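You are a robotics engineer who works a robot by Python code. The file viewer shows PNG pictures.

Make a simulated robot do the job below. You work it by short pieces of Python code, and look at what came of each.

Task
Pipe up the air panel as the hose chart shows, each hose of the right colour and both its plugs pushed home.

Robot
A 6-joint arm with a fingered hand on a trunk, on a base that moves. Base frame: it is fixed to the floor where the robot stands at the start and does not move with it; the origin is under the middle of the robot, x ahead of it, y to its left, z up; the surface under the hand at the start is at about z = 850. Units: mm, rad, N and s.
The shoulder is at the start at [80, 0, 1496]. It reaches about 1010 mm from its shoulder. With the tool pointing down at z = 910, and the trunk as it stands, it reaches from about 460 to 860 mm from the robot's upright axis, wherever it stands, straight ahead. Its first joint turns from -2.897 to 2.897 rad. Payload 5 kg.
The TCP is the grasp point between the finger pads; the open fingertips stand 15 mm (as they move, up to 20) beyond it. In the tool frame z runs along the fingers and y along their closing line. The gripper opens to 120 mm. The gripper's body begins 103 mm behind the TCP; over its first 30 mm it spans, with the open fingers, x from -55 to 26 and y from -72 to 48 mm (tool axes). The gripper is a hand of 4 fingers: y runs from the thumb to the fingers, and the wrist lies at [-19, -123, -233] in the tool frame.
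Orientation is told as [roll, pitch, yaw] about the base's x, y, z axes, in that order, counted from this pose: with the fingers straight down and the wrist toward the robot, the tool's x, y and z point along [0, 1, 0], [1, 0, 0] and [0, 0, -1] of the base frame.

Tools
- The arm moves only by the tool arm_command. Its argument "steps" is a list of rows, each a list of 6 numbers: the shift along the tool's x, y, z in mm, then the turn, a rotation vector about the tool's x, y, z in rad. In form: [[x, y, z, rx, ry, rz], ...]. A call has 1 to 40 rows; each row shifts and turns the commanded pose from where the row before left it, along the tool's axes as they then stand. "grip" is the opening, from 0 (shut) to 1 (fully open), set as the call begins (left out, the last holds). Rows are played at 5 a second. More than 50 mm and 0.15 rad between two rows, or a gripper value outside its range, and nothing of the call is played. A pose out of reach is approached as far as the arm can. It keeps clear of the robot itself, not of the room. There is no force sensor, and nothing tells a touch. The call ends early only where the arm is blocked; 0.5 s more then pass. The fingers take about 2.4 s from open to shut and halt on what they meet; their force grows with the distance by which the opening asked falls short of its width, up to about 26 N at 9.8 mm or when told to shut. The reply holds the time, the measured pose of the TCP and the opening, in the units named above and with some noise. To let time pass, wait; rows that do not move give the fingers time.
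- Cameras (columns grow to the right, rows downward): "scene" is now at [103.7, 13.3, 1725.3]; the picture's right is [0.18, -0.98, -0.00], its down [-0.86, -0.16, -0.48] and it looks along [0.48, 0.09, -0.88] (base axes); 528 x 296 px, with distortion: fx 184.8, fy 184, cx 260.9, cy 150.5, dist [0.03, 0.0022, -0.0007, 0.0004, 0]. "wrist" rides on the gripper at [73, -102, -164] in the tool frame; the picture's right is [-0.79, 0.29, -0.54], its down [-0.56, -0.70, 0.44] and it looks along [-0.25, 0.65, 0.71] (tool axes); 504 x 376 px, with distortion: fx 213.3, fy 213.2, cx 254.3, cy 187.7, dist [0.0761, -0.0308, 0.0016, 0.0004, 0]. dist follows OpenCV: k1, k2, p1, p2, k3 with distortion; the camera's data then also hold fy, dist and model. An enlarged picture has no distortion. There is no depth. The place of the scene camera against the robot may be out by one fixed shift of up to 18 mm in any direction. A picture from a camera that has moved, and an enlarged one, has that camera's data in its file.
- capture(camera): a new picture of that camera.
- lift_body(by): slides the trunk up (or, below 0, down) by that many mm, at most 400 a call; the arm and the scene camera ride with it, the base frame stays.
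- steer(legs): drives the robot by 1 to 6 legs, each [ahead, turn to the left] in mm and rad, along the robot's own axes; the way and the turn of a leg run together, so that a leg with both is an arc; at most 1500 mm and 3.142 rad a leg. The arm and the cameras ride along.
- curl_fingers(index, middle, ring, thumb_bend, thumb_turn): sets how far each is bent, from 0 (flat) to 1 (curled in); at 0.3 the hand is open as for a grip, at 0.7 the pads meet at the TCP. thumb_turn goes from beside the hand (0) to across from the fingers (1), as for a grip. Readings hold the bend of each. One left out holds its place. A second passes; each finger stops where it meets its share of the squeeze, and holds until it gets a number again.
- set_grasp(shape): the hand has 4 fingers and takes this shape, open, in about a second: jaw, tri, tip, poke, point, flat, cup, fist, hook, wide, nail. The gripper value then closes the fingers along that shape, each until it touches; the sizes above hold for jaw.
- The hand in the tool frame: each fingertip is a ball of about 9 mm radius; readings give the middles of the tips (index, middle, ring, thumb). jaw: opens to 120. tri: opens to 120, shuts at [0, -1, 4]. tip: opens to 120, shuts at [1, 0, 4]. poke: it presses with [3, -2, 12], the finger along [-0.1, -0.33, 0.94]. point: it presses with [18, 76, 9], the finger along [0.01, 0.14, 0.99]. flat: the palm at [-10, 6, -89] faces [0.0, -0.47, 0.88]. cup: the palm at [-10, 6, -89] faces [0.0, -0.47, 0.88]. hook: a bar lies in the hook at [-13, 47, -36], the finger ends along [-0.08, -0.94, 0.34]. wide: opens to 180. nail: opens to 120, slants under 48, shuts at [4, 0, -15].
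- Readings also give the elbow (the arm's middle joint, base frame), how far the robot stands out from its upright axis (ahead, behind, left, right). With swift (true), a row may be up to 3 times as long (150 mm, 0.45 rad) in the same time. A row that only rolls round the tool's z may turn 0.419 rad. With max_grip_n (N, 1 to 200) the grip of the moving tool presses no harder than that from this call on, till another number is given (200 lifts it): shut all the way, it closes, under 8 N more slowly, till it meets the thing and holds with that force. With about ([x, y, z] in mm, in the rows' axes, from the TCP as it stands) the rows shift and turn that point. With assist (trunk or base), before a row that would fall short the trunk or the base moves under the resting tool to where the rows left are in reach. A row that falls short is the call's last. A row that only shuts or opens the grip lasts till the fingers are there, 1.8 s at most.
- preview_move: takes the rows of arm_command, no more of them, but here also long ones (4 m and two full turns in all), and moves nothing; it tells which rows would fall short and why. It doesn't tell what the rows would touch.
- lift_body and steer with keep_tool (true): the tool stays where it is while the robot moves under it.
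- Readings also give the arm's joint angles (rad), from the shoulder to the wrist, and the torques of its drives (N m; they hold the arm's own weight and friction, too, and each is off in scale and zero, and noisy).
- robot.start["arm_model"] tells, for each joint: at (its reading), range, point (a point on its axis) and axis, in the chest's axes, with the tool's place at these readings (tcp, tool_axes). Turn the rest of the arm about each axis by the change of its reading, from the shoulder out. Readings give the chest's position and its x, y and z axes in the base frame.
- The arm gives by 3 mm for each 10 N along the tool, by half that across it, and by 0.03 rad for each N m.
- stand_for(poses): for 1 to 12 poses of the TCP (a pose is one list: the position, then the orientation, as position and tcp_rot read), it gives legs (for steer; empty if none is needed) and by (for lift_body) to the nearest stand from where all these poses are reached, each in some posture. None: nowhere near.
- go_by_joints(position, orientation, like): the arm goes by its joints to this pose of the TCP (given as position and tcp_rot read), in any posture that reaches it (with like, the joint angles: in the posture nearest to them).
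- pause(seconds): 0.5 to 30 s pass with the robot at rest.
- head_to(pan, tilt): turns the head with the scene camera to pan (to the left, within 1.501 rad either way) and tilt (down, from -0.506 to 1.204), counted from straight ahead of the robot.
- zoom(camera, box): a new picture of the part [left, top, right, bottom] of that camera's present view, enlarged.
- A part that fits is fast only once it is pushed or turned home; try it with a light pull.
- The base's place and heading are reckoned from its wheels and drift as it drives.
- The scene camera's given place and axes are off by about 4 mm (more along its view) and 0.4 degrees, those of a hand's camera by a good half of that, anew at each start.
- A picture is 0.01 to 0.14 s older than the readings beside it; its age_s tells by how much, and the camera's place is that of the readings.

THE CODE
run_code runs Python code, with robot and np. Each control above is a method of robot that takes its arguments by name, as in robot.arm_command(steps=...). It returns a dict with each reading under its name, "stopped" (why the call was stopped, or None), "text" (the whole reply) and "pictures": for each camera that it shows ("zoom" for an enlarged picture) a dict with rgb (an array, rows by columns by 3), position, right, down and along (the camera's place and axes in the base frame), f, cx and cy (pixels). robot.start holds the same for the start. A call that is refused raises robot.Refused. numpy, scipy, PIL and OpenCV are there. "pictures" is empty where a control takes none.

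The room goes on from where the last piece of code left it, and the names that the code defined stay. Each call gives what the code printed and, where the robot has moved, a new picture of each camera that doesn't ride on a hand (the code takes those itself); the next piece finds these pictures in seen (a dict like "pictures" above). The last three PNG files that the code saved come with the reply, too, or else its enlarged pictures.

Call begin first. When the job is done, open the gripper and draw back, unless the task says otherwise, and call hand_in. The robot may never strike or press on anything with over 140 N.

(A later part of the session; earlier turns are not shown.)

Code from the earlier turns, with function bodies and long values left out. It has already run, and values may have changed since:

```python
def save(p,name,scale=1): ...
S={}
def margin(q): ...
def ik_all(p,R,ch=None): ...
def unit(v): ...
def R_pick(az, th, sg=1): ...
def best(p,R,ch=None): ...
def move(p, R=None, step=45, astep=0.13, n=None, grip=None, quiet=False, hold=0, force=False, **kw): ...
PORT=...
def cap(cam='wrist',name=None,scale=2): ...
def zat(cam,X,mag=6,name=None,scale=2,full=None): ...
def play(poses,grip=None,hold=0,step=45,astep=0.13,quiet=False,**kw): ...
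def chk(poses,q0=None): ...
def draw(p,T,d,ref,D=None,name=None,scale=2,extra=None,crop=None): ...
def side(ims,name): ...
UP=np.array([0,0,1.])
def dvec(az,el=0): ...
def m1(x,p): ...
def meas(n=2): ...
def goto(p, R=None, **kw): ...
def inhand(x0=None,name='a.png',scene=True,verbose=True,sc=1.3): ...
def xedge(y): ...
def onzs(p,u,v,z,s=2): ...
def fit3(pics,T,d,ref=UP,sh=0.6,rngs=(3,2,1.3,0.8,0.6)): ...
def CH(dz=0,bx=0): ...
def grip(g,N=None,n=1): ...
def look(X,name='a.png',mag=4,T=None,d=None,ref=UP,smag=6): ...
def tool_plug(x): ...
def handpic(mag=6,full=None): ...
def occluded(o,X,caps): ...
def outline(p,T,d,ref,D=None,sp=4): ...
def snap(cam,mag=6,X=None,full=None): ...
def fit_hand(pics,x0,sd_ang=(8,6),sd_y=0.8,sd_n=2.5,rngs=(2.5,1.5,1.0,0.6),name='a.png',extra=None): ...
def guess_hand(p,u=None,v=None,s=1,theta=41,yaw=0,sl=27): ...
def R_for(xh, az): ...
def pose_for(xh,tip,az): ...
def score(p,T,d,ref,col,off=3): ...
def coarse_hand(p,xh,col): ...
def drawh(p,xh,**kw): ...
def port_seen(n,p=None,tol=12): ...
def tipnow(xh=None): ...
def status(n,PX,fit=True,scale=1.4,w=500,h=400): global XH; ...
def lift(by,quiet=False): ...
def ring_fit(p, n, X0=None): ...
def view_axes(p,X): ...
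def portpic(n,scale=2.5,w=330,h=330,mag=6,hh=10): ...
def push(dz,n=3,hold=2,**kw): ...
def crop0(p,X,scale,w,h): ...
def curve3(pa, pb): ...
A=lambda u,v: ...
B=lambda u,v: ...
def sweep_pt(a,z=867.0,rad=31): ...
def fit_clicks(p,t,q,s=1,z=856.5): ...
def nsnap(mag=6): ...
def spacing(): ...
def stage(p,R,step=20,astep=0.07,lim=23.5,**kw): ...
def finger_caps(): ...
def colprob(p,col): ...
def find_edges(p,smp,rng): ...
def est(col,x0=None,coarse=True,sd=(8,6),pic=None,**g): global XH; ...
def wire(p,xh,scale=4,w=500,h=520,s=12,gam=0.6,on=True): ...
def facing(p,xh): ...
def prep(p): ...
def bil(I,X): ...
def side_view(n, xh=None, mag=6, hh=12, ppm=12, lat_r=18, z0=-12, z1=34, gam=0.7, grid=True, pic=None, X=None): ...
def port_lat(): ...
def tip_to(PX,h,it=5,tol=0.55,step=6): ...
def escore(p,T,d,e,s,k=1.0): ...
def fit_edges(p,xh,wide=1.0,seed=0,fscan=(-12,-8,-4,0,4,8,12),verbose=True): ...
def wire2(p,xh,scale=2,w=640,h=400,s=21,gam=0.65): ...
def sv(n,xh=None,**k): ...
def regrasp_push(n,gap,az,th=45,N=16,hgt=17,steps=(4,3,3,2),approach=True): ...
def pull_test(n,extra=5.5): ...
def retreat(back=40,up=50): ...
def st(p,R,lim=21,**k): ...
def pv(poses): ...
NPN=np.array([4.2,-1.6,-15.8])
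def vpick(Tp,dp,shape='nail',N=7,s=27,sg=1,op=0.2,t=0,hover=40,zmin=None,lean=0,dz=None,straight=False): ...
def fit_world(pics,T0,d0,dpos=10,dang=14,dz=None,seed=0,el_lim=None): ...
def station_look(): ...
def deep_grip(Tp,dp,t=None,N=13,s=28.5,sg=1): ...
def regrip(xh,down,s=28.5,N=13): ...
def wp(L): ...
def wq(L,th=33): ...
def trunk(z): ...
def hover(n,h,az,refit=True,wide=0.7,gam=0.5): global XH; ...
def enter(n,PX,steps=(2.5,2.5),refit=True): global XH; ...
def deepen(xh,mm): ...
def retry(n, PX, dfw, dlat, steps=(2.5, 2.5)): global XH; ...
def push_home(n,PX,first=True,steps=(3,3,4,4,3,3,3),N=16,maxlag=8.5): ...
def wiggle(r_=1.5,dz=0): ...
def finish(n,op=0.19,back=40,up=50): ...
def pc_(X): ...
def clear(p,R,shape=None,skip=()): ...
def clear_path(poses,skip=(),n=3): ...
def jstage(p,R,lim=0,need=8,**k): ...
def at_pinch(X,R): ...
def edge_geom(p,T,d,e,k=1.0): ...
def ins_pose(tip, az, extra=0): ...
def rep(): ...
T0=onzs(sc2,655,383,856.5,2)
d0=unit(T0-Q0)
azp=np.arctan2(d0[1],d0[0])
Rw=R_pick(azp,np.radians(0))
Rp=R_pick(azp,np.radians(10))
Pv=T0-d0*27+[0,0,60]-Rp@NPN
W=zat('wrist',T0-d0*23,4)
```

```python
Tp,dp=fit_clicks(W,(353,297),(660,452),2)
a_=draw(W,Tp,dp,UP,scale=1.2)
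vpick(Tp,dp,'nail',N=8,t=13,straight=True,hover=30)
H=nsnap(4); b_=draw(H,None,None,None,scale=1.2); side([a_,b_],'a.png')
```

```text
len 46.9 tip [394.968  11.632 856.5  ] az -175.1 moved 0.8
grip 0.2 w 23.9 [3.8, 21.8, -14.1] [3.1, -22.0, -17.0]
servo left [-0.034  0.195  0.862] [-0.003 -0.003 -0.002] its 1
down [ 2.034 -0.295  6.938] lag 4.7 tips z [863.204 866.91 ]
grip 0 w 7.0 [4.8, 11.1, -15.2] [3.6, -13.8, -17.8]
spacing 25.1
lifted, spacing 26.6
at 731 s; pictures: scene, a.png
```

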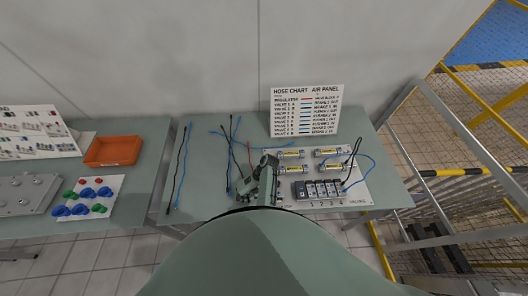

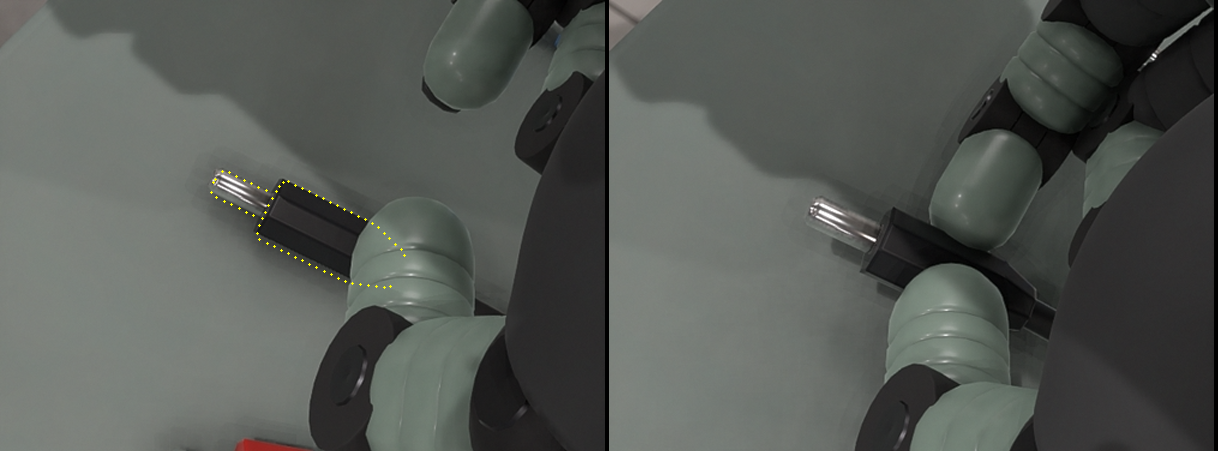

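```python
H=nsnap(); X1=fit_edges(H,guess_hand(H,theta=13,sl=27)); print(tipnow(X1),S['p'],S['p']-S['pc'])
sc=zat('scene',S['p'],6)
side([wire2(H,X1,1.8,560,400,gam=0.5),draw(sc,None,None,None,scale=1.4)],'a.png')
```

```text
tip [28.4 -0.7 -1.8] th,yaw,roll [ 18.6   3.4 -17.8] facing -0.5 s 26.6 off [-1.7 -0.4  5.3] k -0.7 | alt 24.9@-0.5 24.7@-0.7 24.7@-0.6 24.2@-0.7 22.7@-0.5 20.0@-1.5
(array([394.169,  13.04 , 869.286]), array([-0.995, -0.026, -0.1  ])) [421.3  16.1 861.2] [ 1.609  0.919 -3.375]
at 731 s; pictures: a.png
```

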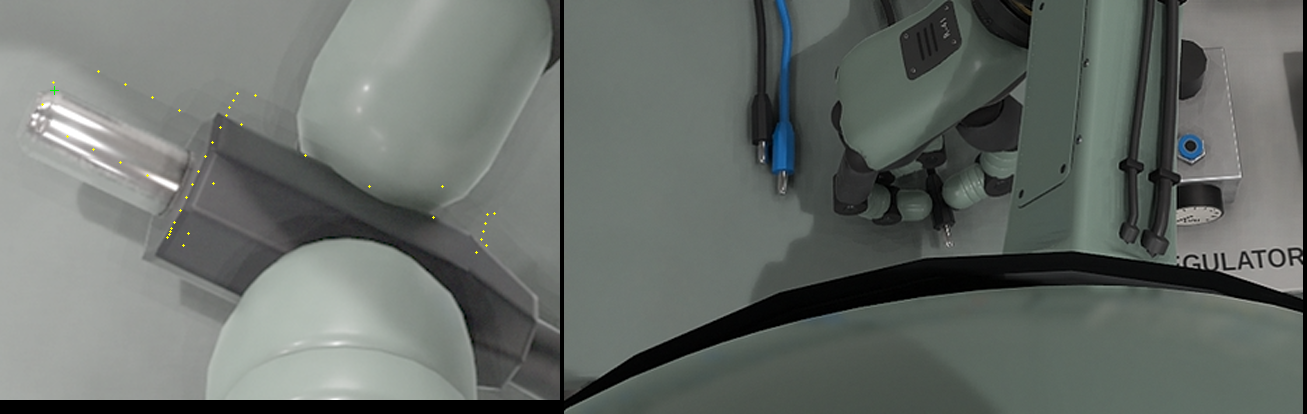

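```python
move(S['pc']+[0,32,-6],step=10,hold=1,quiet=True); move(S['pc']+[0,0,-14],step=6,hold=1,quiet=True); rep()
grip(0.2,None,0); move(S['pc']+[8,0,45],step=12,hold=1,quiet=True)
W=zat('wrist',Tp-dp*23+[0,32,0],4); save(W,'a.png',2)
```

```text
[423.5  47.8 845. ] lag [3.809 0.619 0.425] [4.3, 10.1, -14.9] [3.8, -15.3, -18.0] 10.9 5.76
grip 0.2 w 32.6 [3.7, 24.1, -14.5] [2.3, -24.7, -17.2]
at 737 s; pictures: scene, a.png
```

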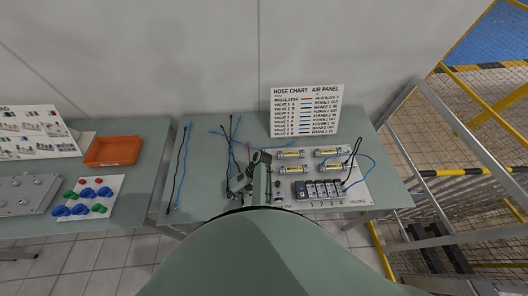

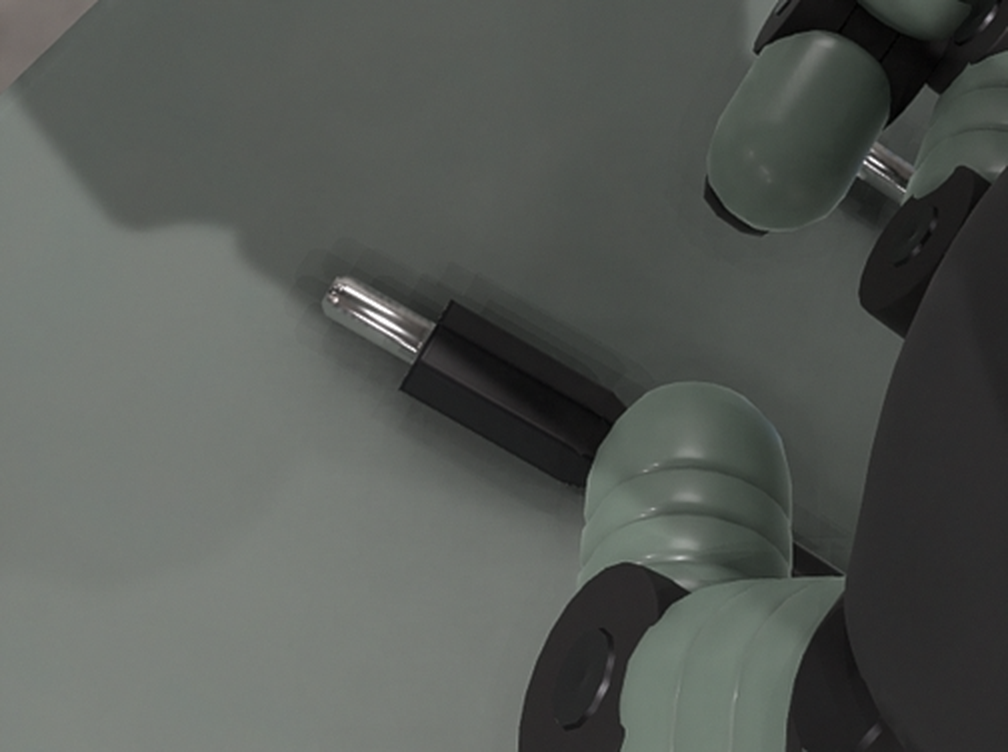

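```python
Tp,dp=fit_clicks(W,(328,292),(645,462),2)
a_=draw(W,Tp,dp,UP,scale=1.2)
vpick(Tp,dp,'nail',N=8,t=13,straight=True,hover=30,op=0.18)
H=nsnap(); X1=fit_edges(H,guess_hand(H,theta=13,sl=27)); side([a_,wire2(H,X1,1.8,560,400,gam=0.5)],'a.png')
```

```text
len 46.5 tip [392.872  44.802 856.499] az -178.9 moved 0.6
grip 0.18 w 22.0 [4.0, 19.6, -15.6] [3.1, -21.6, -16.7]
servo left [-0.124  0.809  0.158] [-0.     0.001  0.001] its 1
down [ 1.724 -1.409  2.442] lag 1.4 tips z [860.899 862.463]
grip 0 w 8.7 [4.9, 11.2, -14.6] [3.2, -16.2, -18.0]
spacing 27.7
lifted, spacing 27.2
tip [31.4 -3.2 -3.8] th,yaw,roll [13.  -1.  24.6] facing 6.3 s 29.0 off [-1.1 -0.1  4.9] k -0.6 | alt 57.3@6.3 57.3@6.3 54.4@6.7 53.7@7.0 52.6@1.6 46.9@-5.0
at 745 s; pictures: scene, a.png
```

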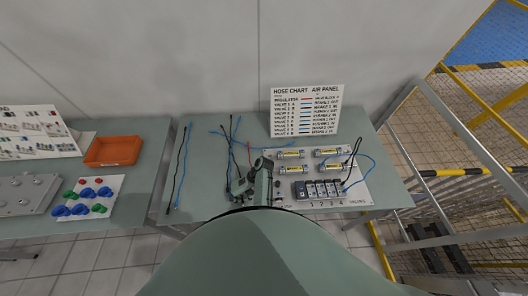

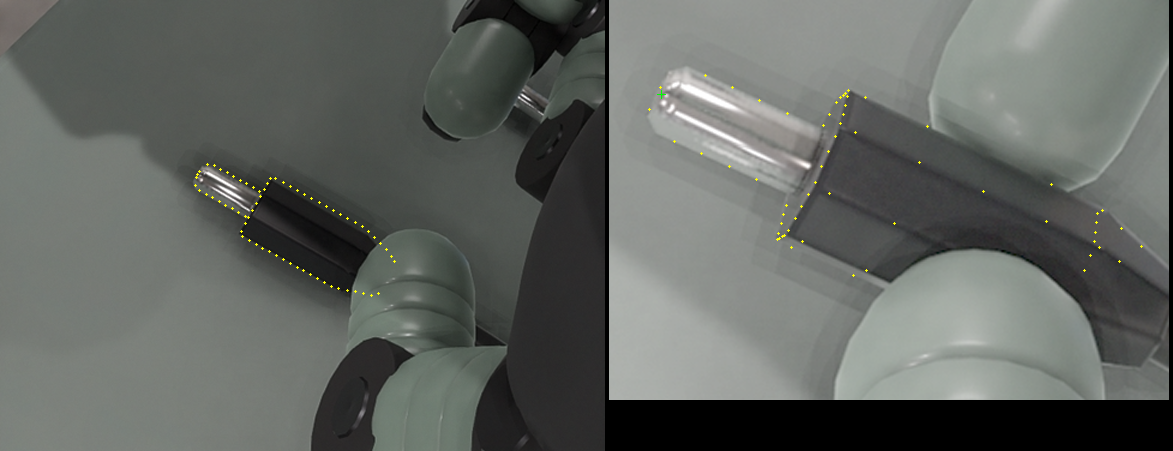

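```python
ys=200; azs=np.radians(176); Rs=R_pick(azs,np.radians(13)); print(xedge(ys))
A1_=at_pinch([405,70,895],R_pick(np.radians(-179),np.radians(10))); A2_=at_pinch([375,170,895],R_pick(azs,np.radians(10))); A3_=at_pinch([xedge(ys)-28,ys,875],Rs); A4_=at_pinch([xedge(ys)-28,ys,854.5],Rs)
print(pv([A1_,A2_,A3_,A4_]))
for A in (A1_,A2_,A3_): stage(*A,step=14,astep=0.05,lim=24)
sc=zat('scene',np.array([600,130,850.]),2.6); save(sc,'a.png',2); w=cap('wrist'); save(w,'b.png',2)
```

```text
348.102237651171
True
at [409.3  74.9 875.2] spacing 27.2 [5.6, 10.9, -14.6] [3.0, -16.1, -15.8]
at [379.6 172.6 874.1] spacing 27.8 [4.7, 11.8, -14.0] [3.8, -15.8, -16.8]
at [324.6 202.6 855.8] spacing 26.1 [5.3, 9.9, -14.5] [4.0, -16.0, -17.4]
at 750 s; pictures: scene, a.png, b.png
```

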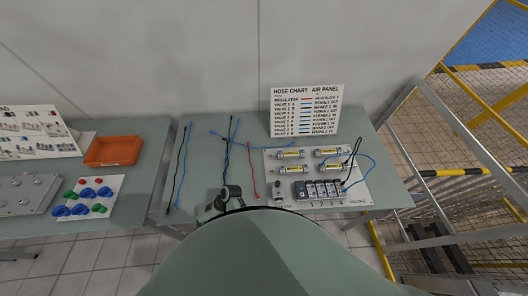

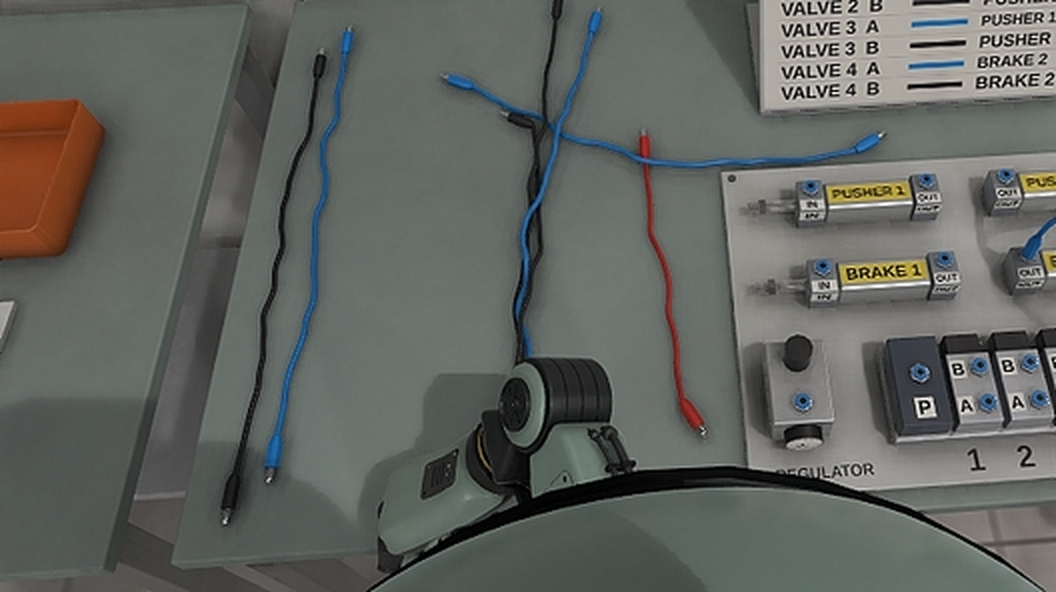

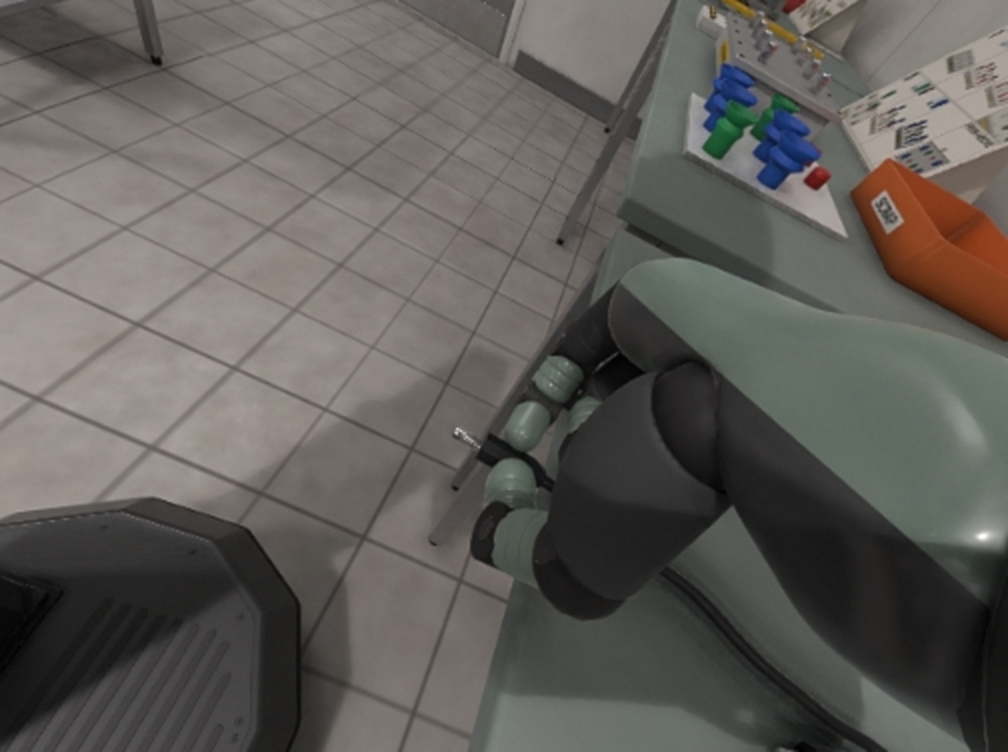

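```python
azs=np.radians(168); Rs=R_pick(azs,np.radians(13))
for t_ in (25,30,35): print(t_,best(np.array([xedge(ys)-28,ys,853.]),R_pick(azs,np.radians(t_))))
A4_=at_pinch([xedge(ys)-29,ys+3,856.5],Rs); print(pv([A4_]))
goto(*A4_,step=8,astep=0.04,hold=1,quiet=True); print(S['p'],S['p']-A4_[0],spacing())
T0,d0,Wa,Wb=station_look()
Tp,dp,ims=fit_world([Wa,Wb],T0,d0); side(ims,'a.png'); print(T0,d0)
```

```text
25 0.46337786553819527
30 0.4138446457640992
35 0.3712160503686377
True
[319.9 204.5 839.9] [-0.759 -1.287 -0.013] 26.24461849598885
grip 0.26 w 30.8 [3.1, 25.1, -14.0] [2.7, -26.7, -16.3]
grip 0.26 w 29.5 [0.9, 25.5, 5.2] [0.0, -25.9, 4.3]
T [294.23  214.957 839.896] az 159.9 el -11.9 score 266.1 shift [-0.3 -0.5]
[292.383 207.124 848.809] [-0.969  0.203 -0.139]
at 759 s; pictures: scene, a.png
```

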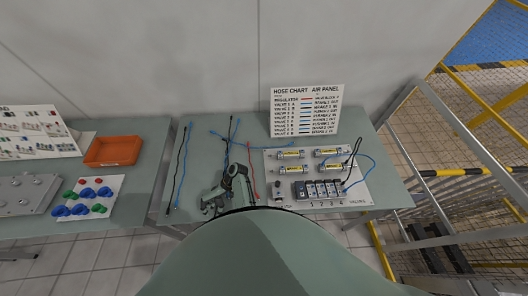

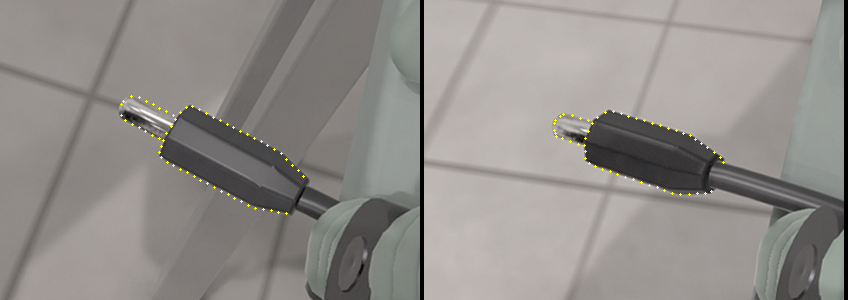

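```python
def fix_height(Tp,dp,W,z):
    G=Tp-dp*28.5; v=unit(W['position']-G); return Tp+v*(z-G[2])/v[2]
Tq=fix_height(Tp,dp,Wb,848.5); print(Tq-Tp)
XH,H=deep_grip(Tq,dp)
side([wire2(H,XH,1.8,560,400,gam=0.5)],'a.png'); rep()
```

```text
[ 0.792 -1.522  2.735]
tilt 32 theta 43.9
servo left [ 1.102  1.375 -1.268] [0.003 0.002 0.001] its 1
servo left [-0.698 -0.125  0.132] [-0.008  0.001  0.001] its 1
grip 0 w 10.0 [3.1, 13.2, 4.7] [-0.6, -14.5, 3.2]
spacing 28.0
tip [22.4 -1.7 25. ] th,yaw,roll [ 43.3  -2.9 -13.2] facing -20.3 s 29.5 off [-0.8  0.   0.8] k -0.5 | alt 63.7@-20.3 61.9@-21.2 59.0@-20.4 57.9@-24.9 56.7@-17.3 47.4@-14.0
[323.9 203.  876.3] lag [ 1.696  0.489 -4.967] [3.1, 13.2, 4.7] [0.5, -13.7, 3.2] 8.14 8.01
at 767 s; pictures: scene, a.png
```

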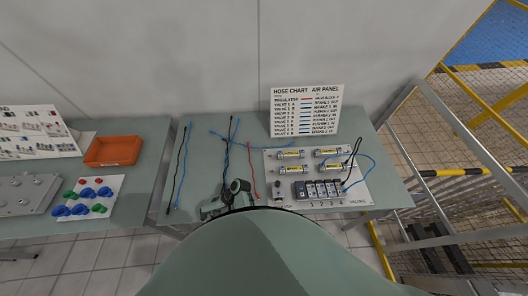

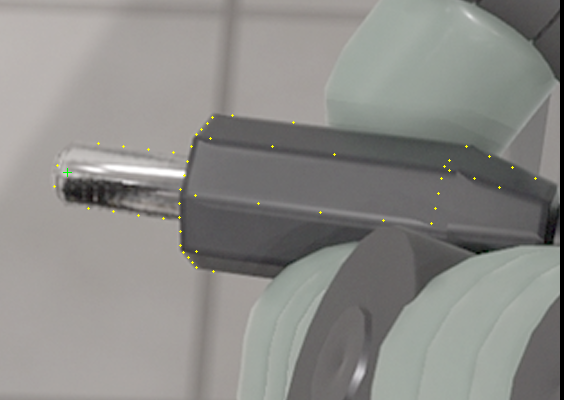

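```python
stage(S['pc']+[45,-5,45],S['Rc'],step=14,lim=24)
p_,R_=pose_for(XH,[500,160,985],np.radians(-50))
jstage(p_,R_,lim=24)
sc=zat('scene',np.array([620,60,900.]),2.6); save(sc,'a.png',2); print(S['r']['joint angles'])
```

```text
at [371.  197.2 922.8] spacing 27.1 [3.1, 13.2, 4.7] [0.5, -13.7, 3.2]
jpath n 20 low 914 tcp box [368. 143. 927.] [ 498.  195. 1019.] hand xmax 522 margin 0.31
clearance (64.2, 'table', 0)
at [ 501.5  163.7 1014.5] spacing 27.2
[-0.737, -0.206, 0.0, 1.974, -0.771, -1.056, -0.096]
at 774 s; pictures: scene, a.png
```

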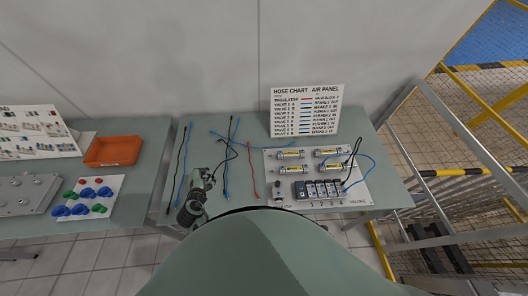

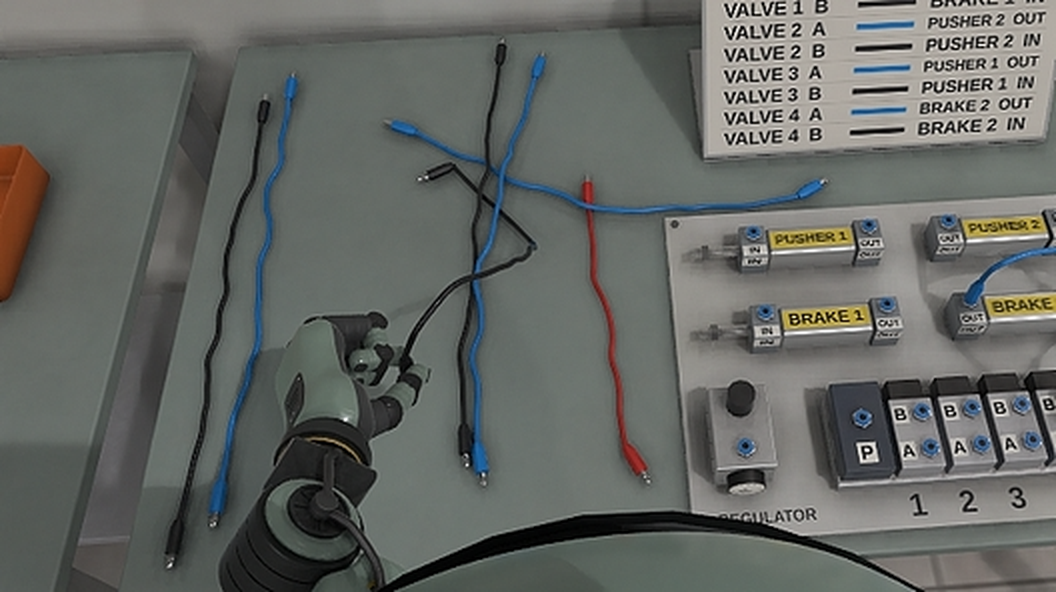

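```python
p_,R_=pose_for(XH,[520,20,985],np.radians(-65)); jstage(p_,R_,lim=24)
p_,R_=pose_for(XH,[550,-150,1000],np.radians(-80)); jstage(p_,R_,lim=24)
sc=zat('scene',np.array([650,-80,900.]),2.6); save(sc,'a.png',2); print(S['r']['joint angles'])
```

```text
jpath n 6 low 1006 tcp box [ 505.   23. 1018.] [ 519.  138. 1019.] hand xmax 547 margin 0.54
clearance (156.0, 'table', 0)
at [ 521.5   24.4 1012.3] spacing 26.6
jpath n 7 low 1007 tcp box [ 527. -147. 1020.] [ 550.   -1. 1034.] hand xmax 581 margin 0.54
clearance (99.6, 'knob', 3)
at [ 549.9 -146.1 1030.1] spacing 25.6
[0.044, -0.155, 0.0, 1.979, -0.567, -0.949, -0.368]
at 779 s; pictures: scene, a.png
```

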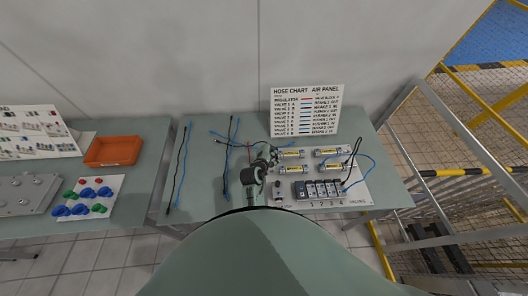

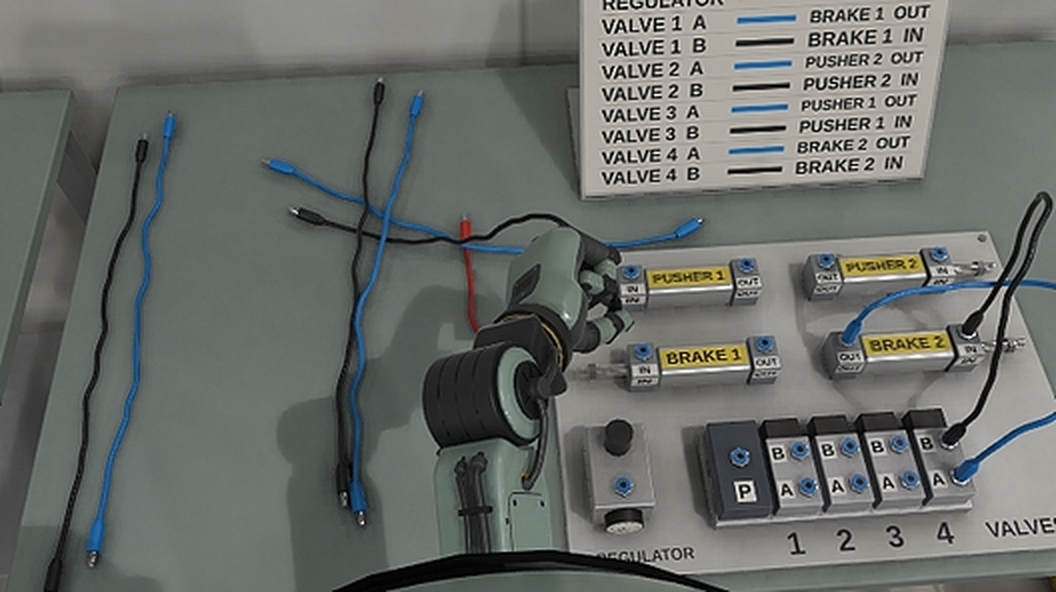

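```python
H=nsnap(); X1=fit_edges(H,XH,wide=0.7); a_=wire2(H,X1,1.8,560,400,gam=0.5)
p_,R_=pose_for(X1,[600,-300,985],np.radians(-90)); stage(p_,R_,step=15,astep=0.05,lim=24)
H=nsnap(); X1=fit_edges(H,X1,wide=0.7); b_=wire2(H,X1,1.8,560,400,gam=0.5); side([a_,b_],'b.png')
sc=zat('scene',np.array([650,-150,900.]),2.6); save(sc,'a.png',2); print(S['r']['joint angles'])
```

```text
tip [20.8 -8.  23.9] th,yaw,roll [ 49.6 -14.2  -6. ] facing -18.9 s 27.7 off [ 0.8 -0.  -0.7] k -1.5 | alt 62.4@-16.9 44.1@-15.5 42.0@-20.7 41.8@-23.4 39.7@-23.7 38.6@-23.7
at [ 600.5 -300.9 1016.1] spacing 26.0 [3.8, 11.5, 5.0] [-4.2, -13.2, 3.4]
tip [21.  -9.9 21.2] th,yaw,roll [ 49.1 -16.7  -5.3] facing -16.8 s 28.2 off [ 3.5 -0.9 -3.4] k -3.0 | alt 84.5@-16.8 84.1@-16.7 83.3@-17.3 80.1@-13.7 78.2@-21.1 75.7@-22.5
[0.429, 0.03, 0.0, 1.707, -0.286, -0.649, -0.464]
at 790 s; pictures: scene, b.png, a.png
```

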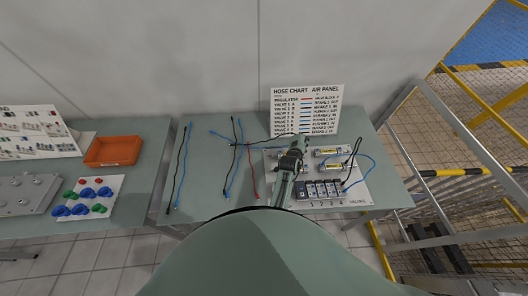

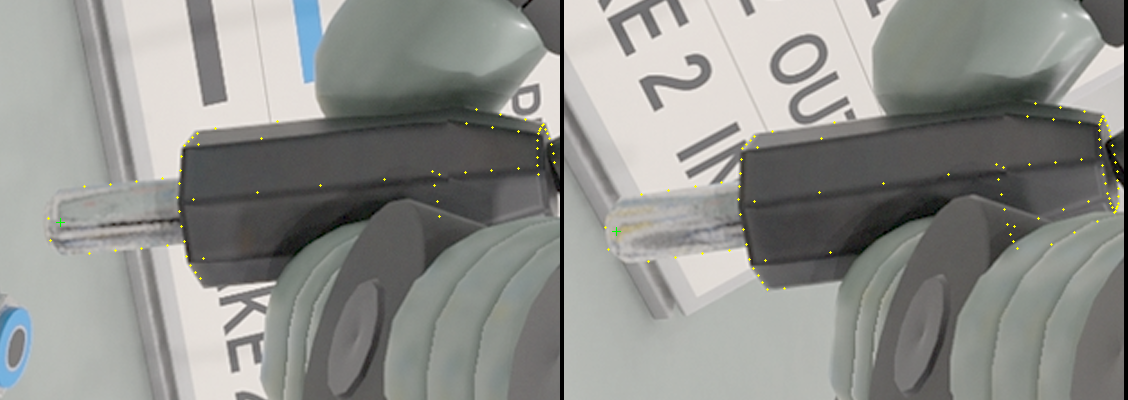

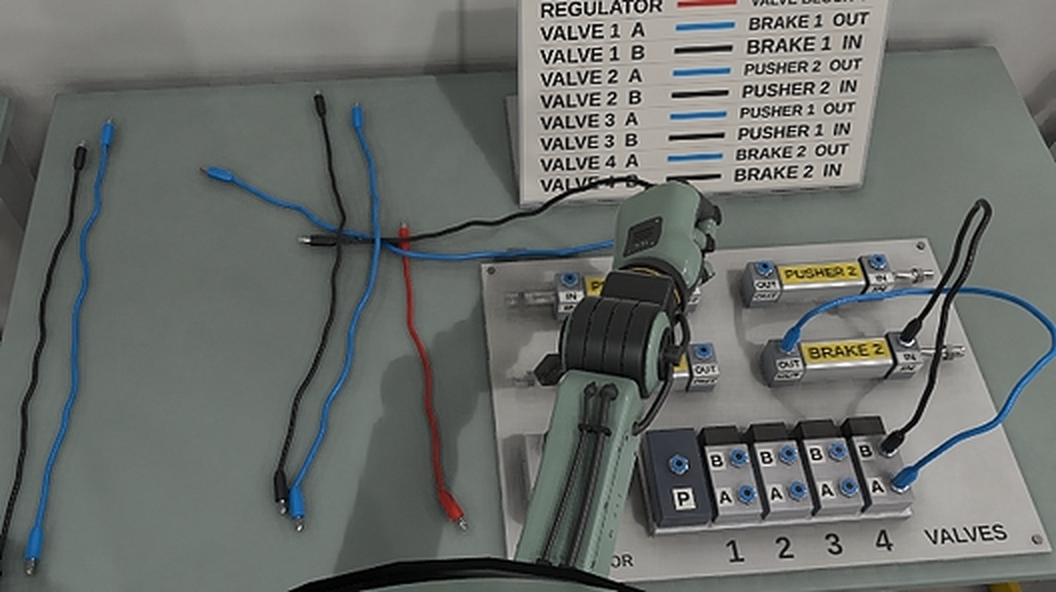

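```python
Xc=onzs(sc,345,240,856,2); print(Xc)
z1_=zat('scene',Xc,6); save(z1_,'a.png',2)
```

```text
[785.237  49.218 856.   ]
at 792 s; pictures: a.png
```

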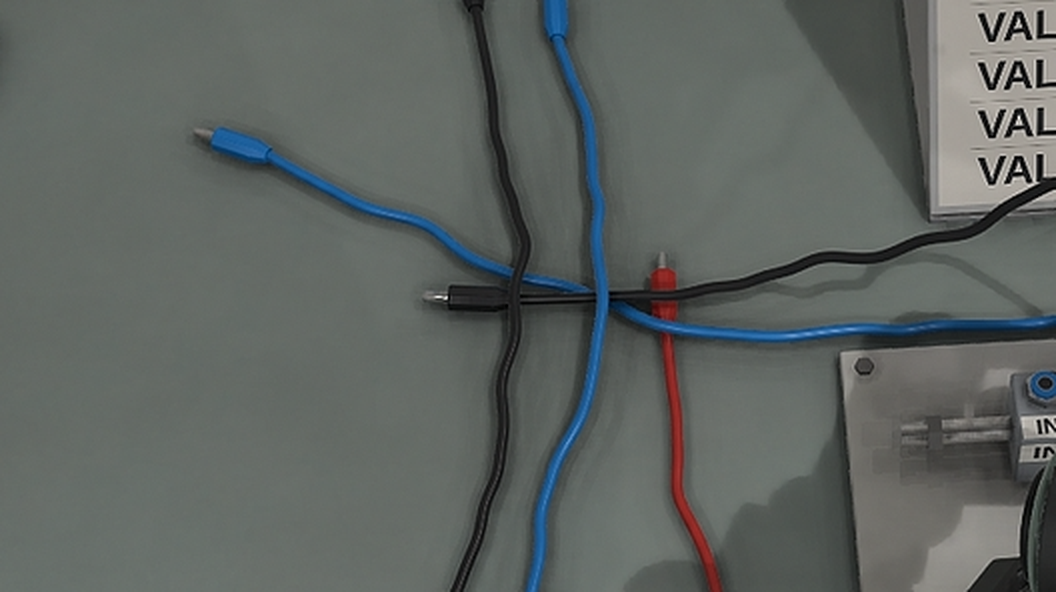

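```python
XH=X1; R_=S['Rc']
W1=(np.array([630,-200,1130.]),R_); W2=(np.array([680,-90,1290.]),R_)
print(clear_path([W1,W2]),pv([W1,W2]),chk([W1,W2])[0])
grip(0,15,0)
play([W1,W2],step=30,quiet=True); print(S['p'],spacing())
sc=zat('scene',np.array([720,-30,950.]),2.6); save(sc,'a.png',2)
H=nsnap(); X1=fit_edges(H,XH,wide=0.9); side([wire2(H,X1,1.8,560,400,gam=0.5)],'b.png')
```

```text
(110.5, 'port b1out', 3) True 0.489978281291668
grip 0 w 8.7 [1.9, 11.5, 3.4] [-4.2, -13.2, 3.4]
[ 682.3  -89.4 1287.8] 25.47253422806612
tip [ 21.6 -11.3  24. ] th,yaw,roll [ 54.1 -17.3  -7.5] facing -20.7 s 31.2 off [ 5.1 -1.1 -4.1] k -3.4 | alt 86.8@-20.7 86.3@-21.3 82.1@-18.6 79.3@-22.1 73.8@-13.0 73.4@-25.4
at 799 s; pictures: scene, a.png, b.png
```

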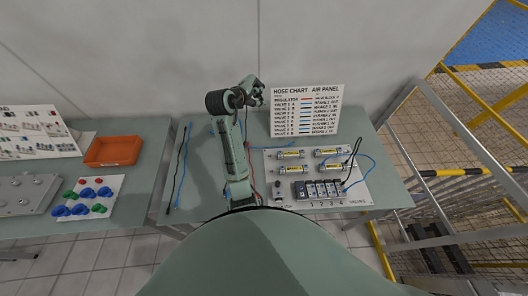

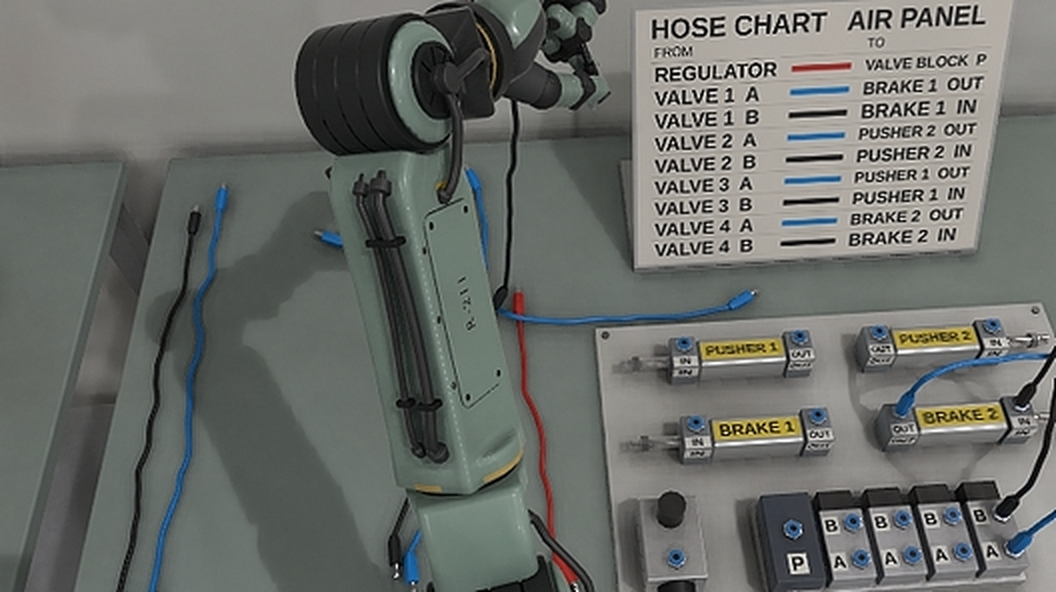

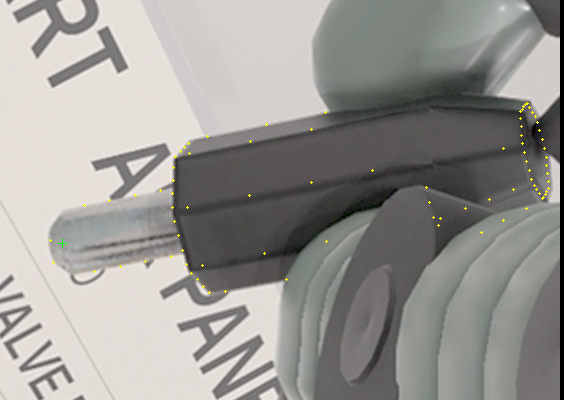

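```python
R_=S['Rc']
W1=(np.array([660,-220,1240.]),R_); W2=(np.array([630,-380,1060.]),R_); W3=(np.array([625,-370,1020.]),R_)
play([W1,W2,W3],step=40,quiet=True); print(S['p'],spacing())
sc=zat('scene',np.array([680,-150,900.]),2.6); save(sc,'a.png',2)
H=nsnap(); X1=fit_edges(H,X1,wide=0.9); side([wire2(H,X1,1.8,560,400,gam=0.5)],'b.png'); rep()
```

```text
[ 627.2 -369.6 1016.1] 25.47253422806612
tip [ 19.2 -11.4  27.1] th,yaw,roll [ 55.  -17.9  -8.5] facing -21.0 s 32.2 off [ 2.6 -0.6 -2.1] k -1.6 | alt 79.7@-20.9 79.1@-19.8 79.0@-20.5 78.7@-20.3 76.5@-24.4 72.8@-26.6
[ 627.2 -369.6 1016.1] lag [ 2.2  0.4 -3.9] [2.3, 11.4, 4.6] [-4.2, -13.2, 3.4] 15.9 10.87
at 803 s; pictures: scene, a.png, b.png
```

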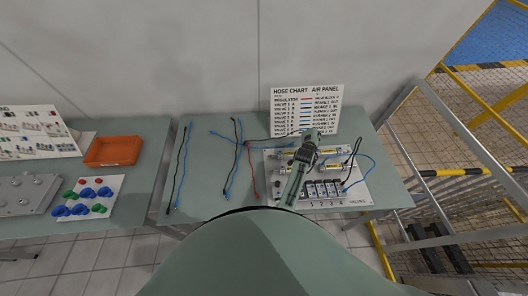

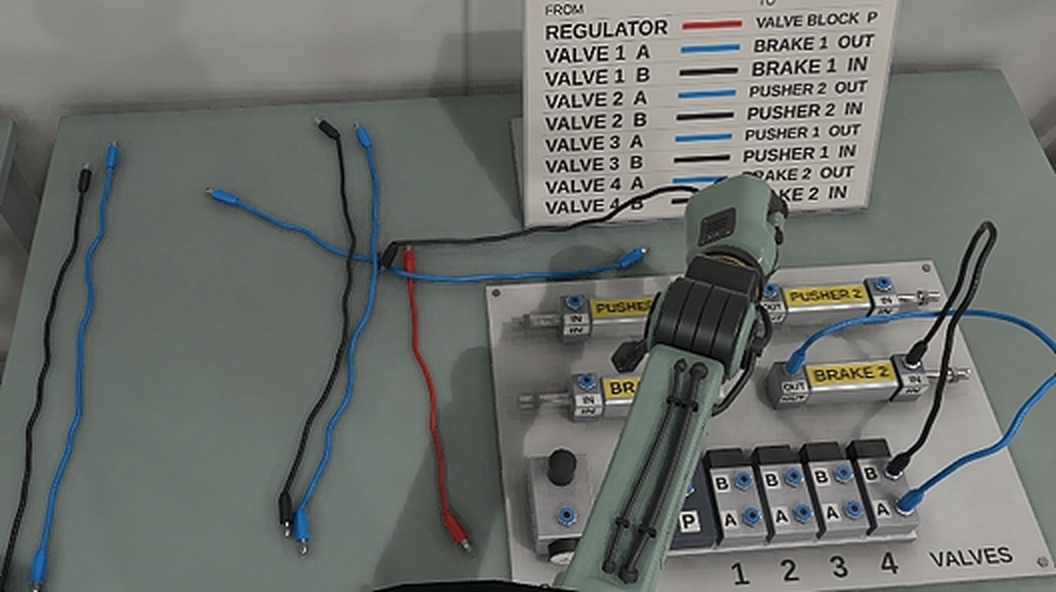

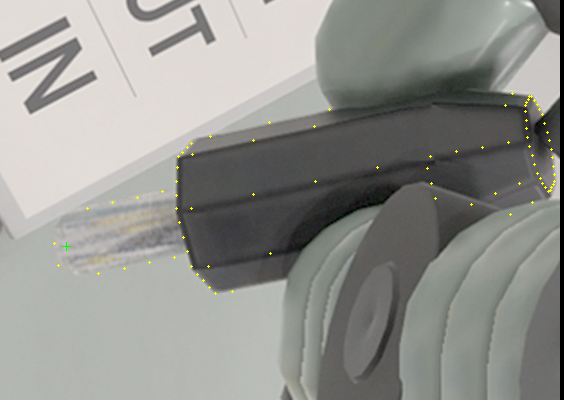

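```python
XH=X1; tgt='p2in'
for az_ in (-70,-80,-90,-100,-110):
    p_,R_=pose_for(XH,PORT[tgt]+[0,0,-14],np.radians(az_)); print(az_,clear(p_,R_,skip=(tgt,)),'%.2f'%best(p_,R_),'cam',(p_+R_@[75,-101,-165]).round(),'wrist',(p_+R_@[-19,-123,-233]).round())
```

```text
-70 [(10.6, 'p2', 3), (20.6, 'p2rod', 3), (21.2, 'port b2in', 5)] -9.00 cam [ 471. -442.  984.] wrist [ 432. -496. 1082.]
-80 [(10.6, 'p2', 3), (20.6, 'p2rod', 3), (25.9, 'port b2in', 5)] -9.00 cam [ 491. -414.  984.] wrist [ 444. -461. 1082.]
-90 [(10.6, 'p2', 3), (20.6, 'p2rod', 3), (33.7, 'port b2in', 5)] 0.38 cam [ 516. -390.  984.] wrist [ 462. -428. 1082.]
-100 [(10.6, 'p2', 3), (20.6, 'p2rod', 3), (40.0, 'port b2out', 16)] 0.47 cam [ 545. -371.  984.] wrist [ 485. -399. 1082.]
-110 [(10.6, 'p2', 3), (20.6, 'p2rod', 3), (52.2, 'port b2out', 16)] 0.41 cam [ 577. -357.  984.] wrist [ 513. -374. 1082.]
at 803 s; pictures: none, as the robot has not moved
```

```python
AZ=np.radians(-105)
p_,R_=pose_for(XH,PORT[tgt]+[5,70,60],AZ); print(clear_path([(p_,R_)])); stage(p_,R_,step=18,astep=0.06,lim=23)
p_,R_=pose_for(XH,PORT[tgt]+[0,-22,35],AZ); stage(p_,R_,step=15,astep=0.06,lim=23)
PX=hover(tgt,14,AZ,wide=0.9)
sc=zat('scene',np.array([680,-330,900.]),2.6); save(sc,'b.png',2)
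```

```text
(83.0, 'port b2out', 4)
at [ 645.1 -477.1  998.9] spacing 25.5 [2.3, 11.4, 4.6] [-4.2, -13.2, 3.4]
at [ 642.5 -565.6  976.6] spacing 25.5 [2.3, 11.4, 4.6] [-4.2, -13.2, 3.4]
at [ 640.3 -547.1  953.7] spacing 25.5 [2.3, 11.4, 4.6] [-4.2, -13.2, 3.4]
tip [ 19.2 -10.9  24.2] th,yaw,roll [ 54.6 -18.   -7.7] facing -20.6 s 29.9 off [ 3.7 -0.8 -2.9] k -3.2 | alt 77.1@-20.7 71.0@-22.6 69.9@-21.6 65.6@-22.7 64.4@-28.5 62.7@-32.0
ring ends -7.5 6.6 width 14.1 centre -0.45 z-range (np.float64(-5.9), np.float64(-0.1)) elev 27.8
tip rel [-0.674  0.335 14.544] dir [-0.     0.008 -1.   ]
at 808 s; pictures: scene, a.png, b.png
```

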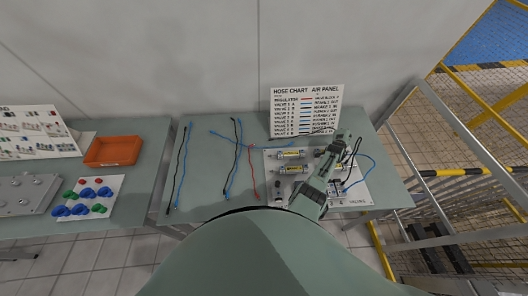

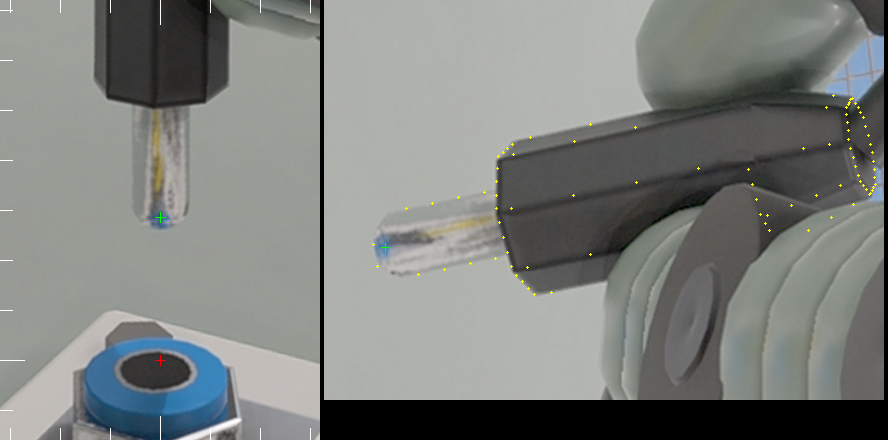

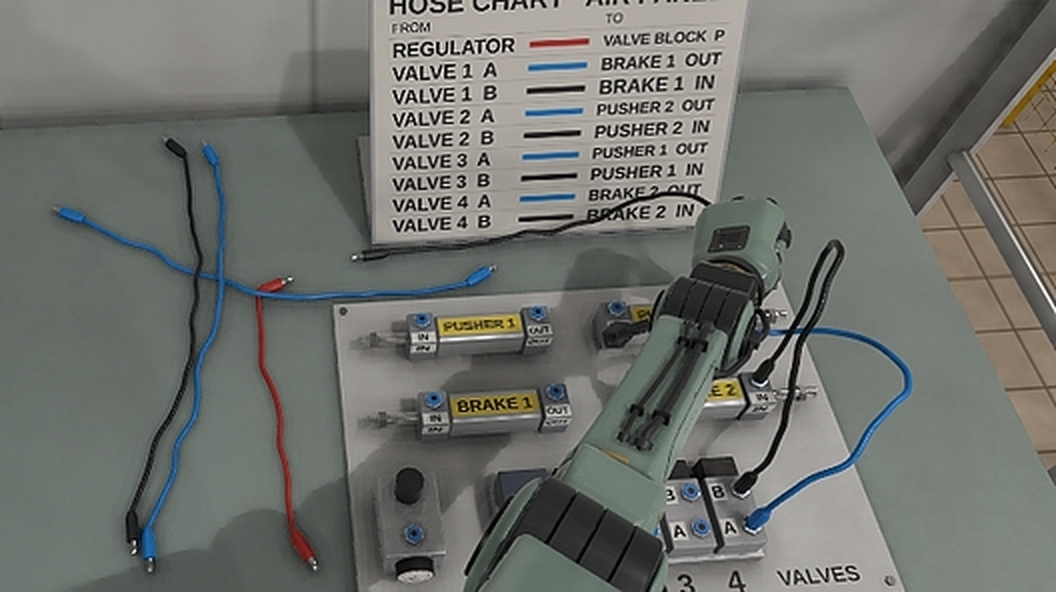

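```python
XH=deepen(XH,5.3)
PX=enter(tgt,PX,steps=(2.5,2.5),refit=False)
```

```text
tip rel [ 0.164 -2.766  2.76 ] dir [ 0.     0.006 -1.   ] its 4
p [ 639.3 -544.7  942.5] lag [ 1.3    0.718 -2.332] [2.3, 11.4, 4.6] [-4.2, -13.2, 3.4] tq 24.49 10.27 
   tip [ 0.246 -1.694  1.154]
p [ 640.2 -544.1  938.8] lag [ 2.2    1.318 -3.532] [2.3, 11.4, 4.6] [-3.9, -13.6, 2.2] tq 24.57 8.96 
   tip [ 1.219 -1.109 -2.542]
at 812 s; pictures: scene, a.png
```

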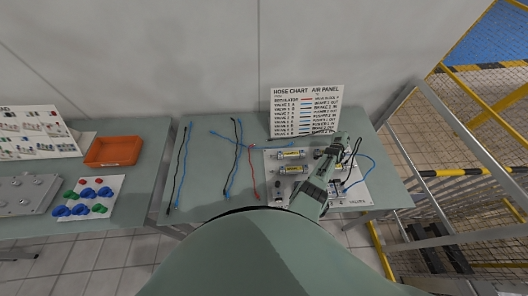

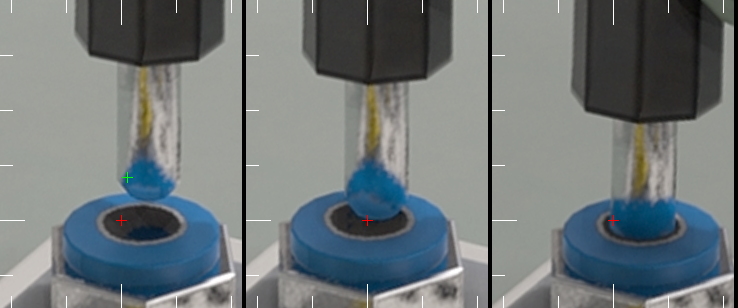

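```python
ims=[]
for i,dz in enumerate((3,3,3,3,3)):
    r=push(dz,n=2,hold=1,**(dict(grip=0.0,max_grip_n=16) if i==1 else {})); ims.append(sv(tgt,None,z1=26))
    if S['p'][2]-S['pc'][2]>5 or spacing()<22: break
side(ims,'a.png')
```

```text
p [ 638.2 -545.3  937.4] lag [ 0.2    0.118 -1.932] [2.3, 11.4, 4.6] [-3.9, -13.6, 2.2] tq 23.01 9.04 
p [ 638.9 -544.3  934. ] lag [ 0.9    1.118 -2.332] [2.6, 12.3, 4.9] [-3.8, -12.5, 3.2] tq 23.0 8.18 
p [ 638.4 -544.2  933.7] lag [0.4   1.218 0.368] [2.8, 12.8, 5.1] [-4.3, -12.2, 2.6] tq 21.01 7.68 
p [ 638.5 -544.5  932.7] lag [0.5   0.918 2.368] [2.8, 12.8, 5.1] [-4.6, -12.1, 3.7] tq 18.31 5.54 
p [ 639.4 -544.9  931.3] lag [1.4   0.518 3.968] [1.2, 12.0, 5.6] [-5.8, -12.2, 3.1] tq 17.48 3.75
at 817 s; pictures: scene, a.png
```

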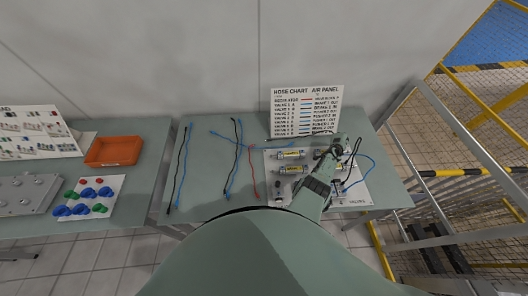

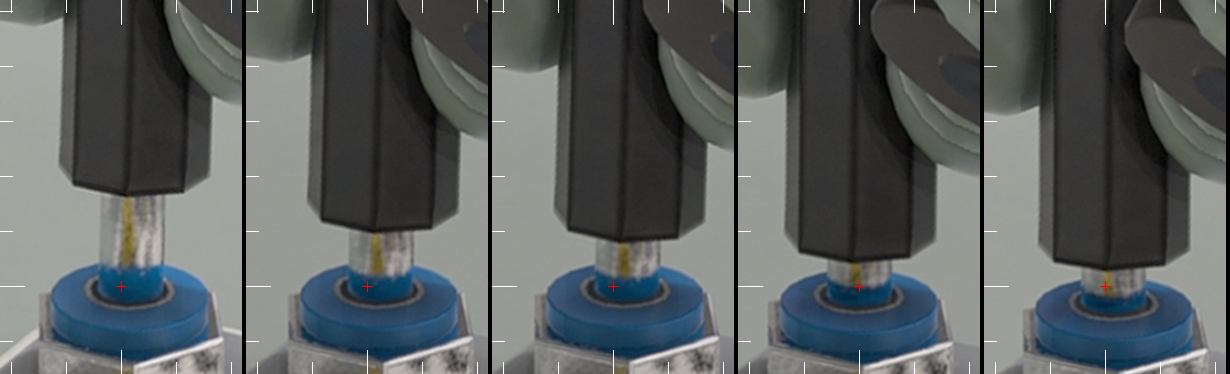

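```python
ims=[]
wiggle(1.5,2); ims.append(sv(tgt,None,z1=26))
wiggle(1.5,2); ims.append(sv(tgt,None,z1=26))
push(2,n=2,hold=1); ims.append(sv(tgt,None,z1=26))
side(ims,'a.png')
```

```text
p [ 639.8 -544.4  928.4] lag [1.8   1.018 3.068] [1.2, 12.0, 5.6] [-7.1, -11.9, 2.2] tq 18.34 2.87 
p [ 640.5 -545.4  929.1] lag [2.5   0.018 5.768] [1.2, 12.0, 5.6] [-7.1, -11.9, 2.2] tq 15.44 1.43 
p [ 641.1 -545.8  928.1] lag [ 3.1   -0.382  6.768] [1.2, 12.0, 5.6] [-8.2, -12.2, 2.5] tq 15.8 1.31
at 822 s; pictures: scene, a.png
```

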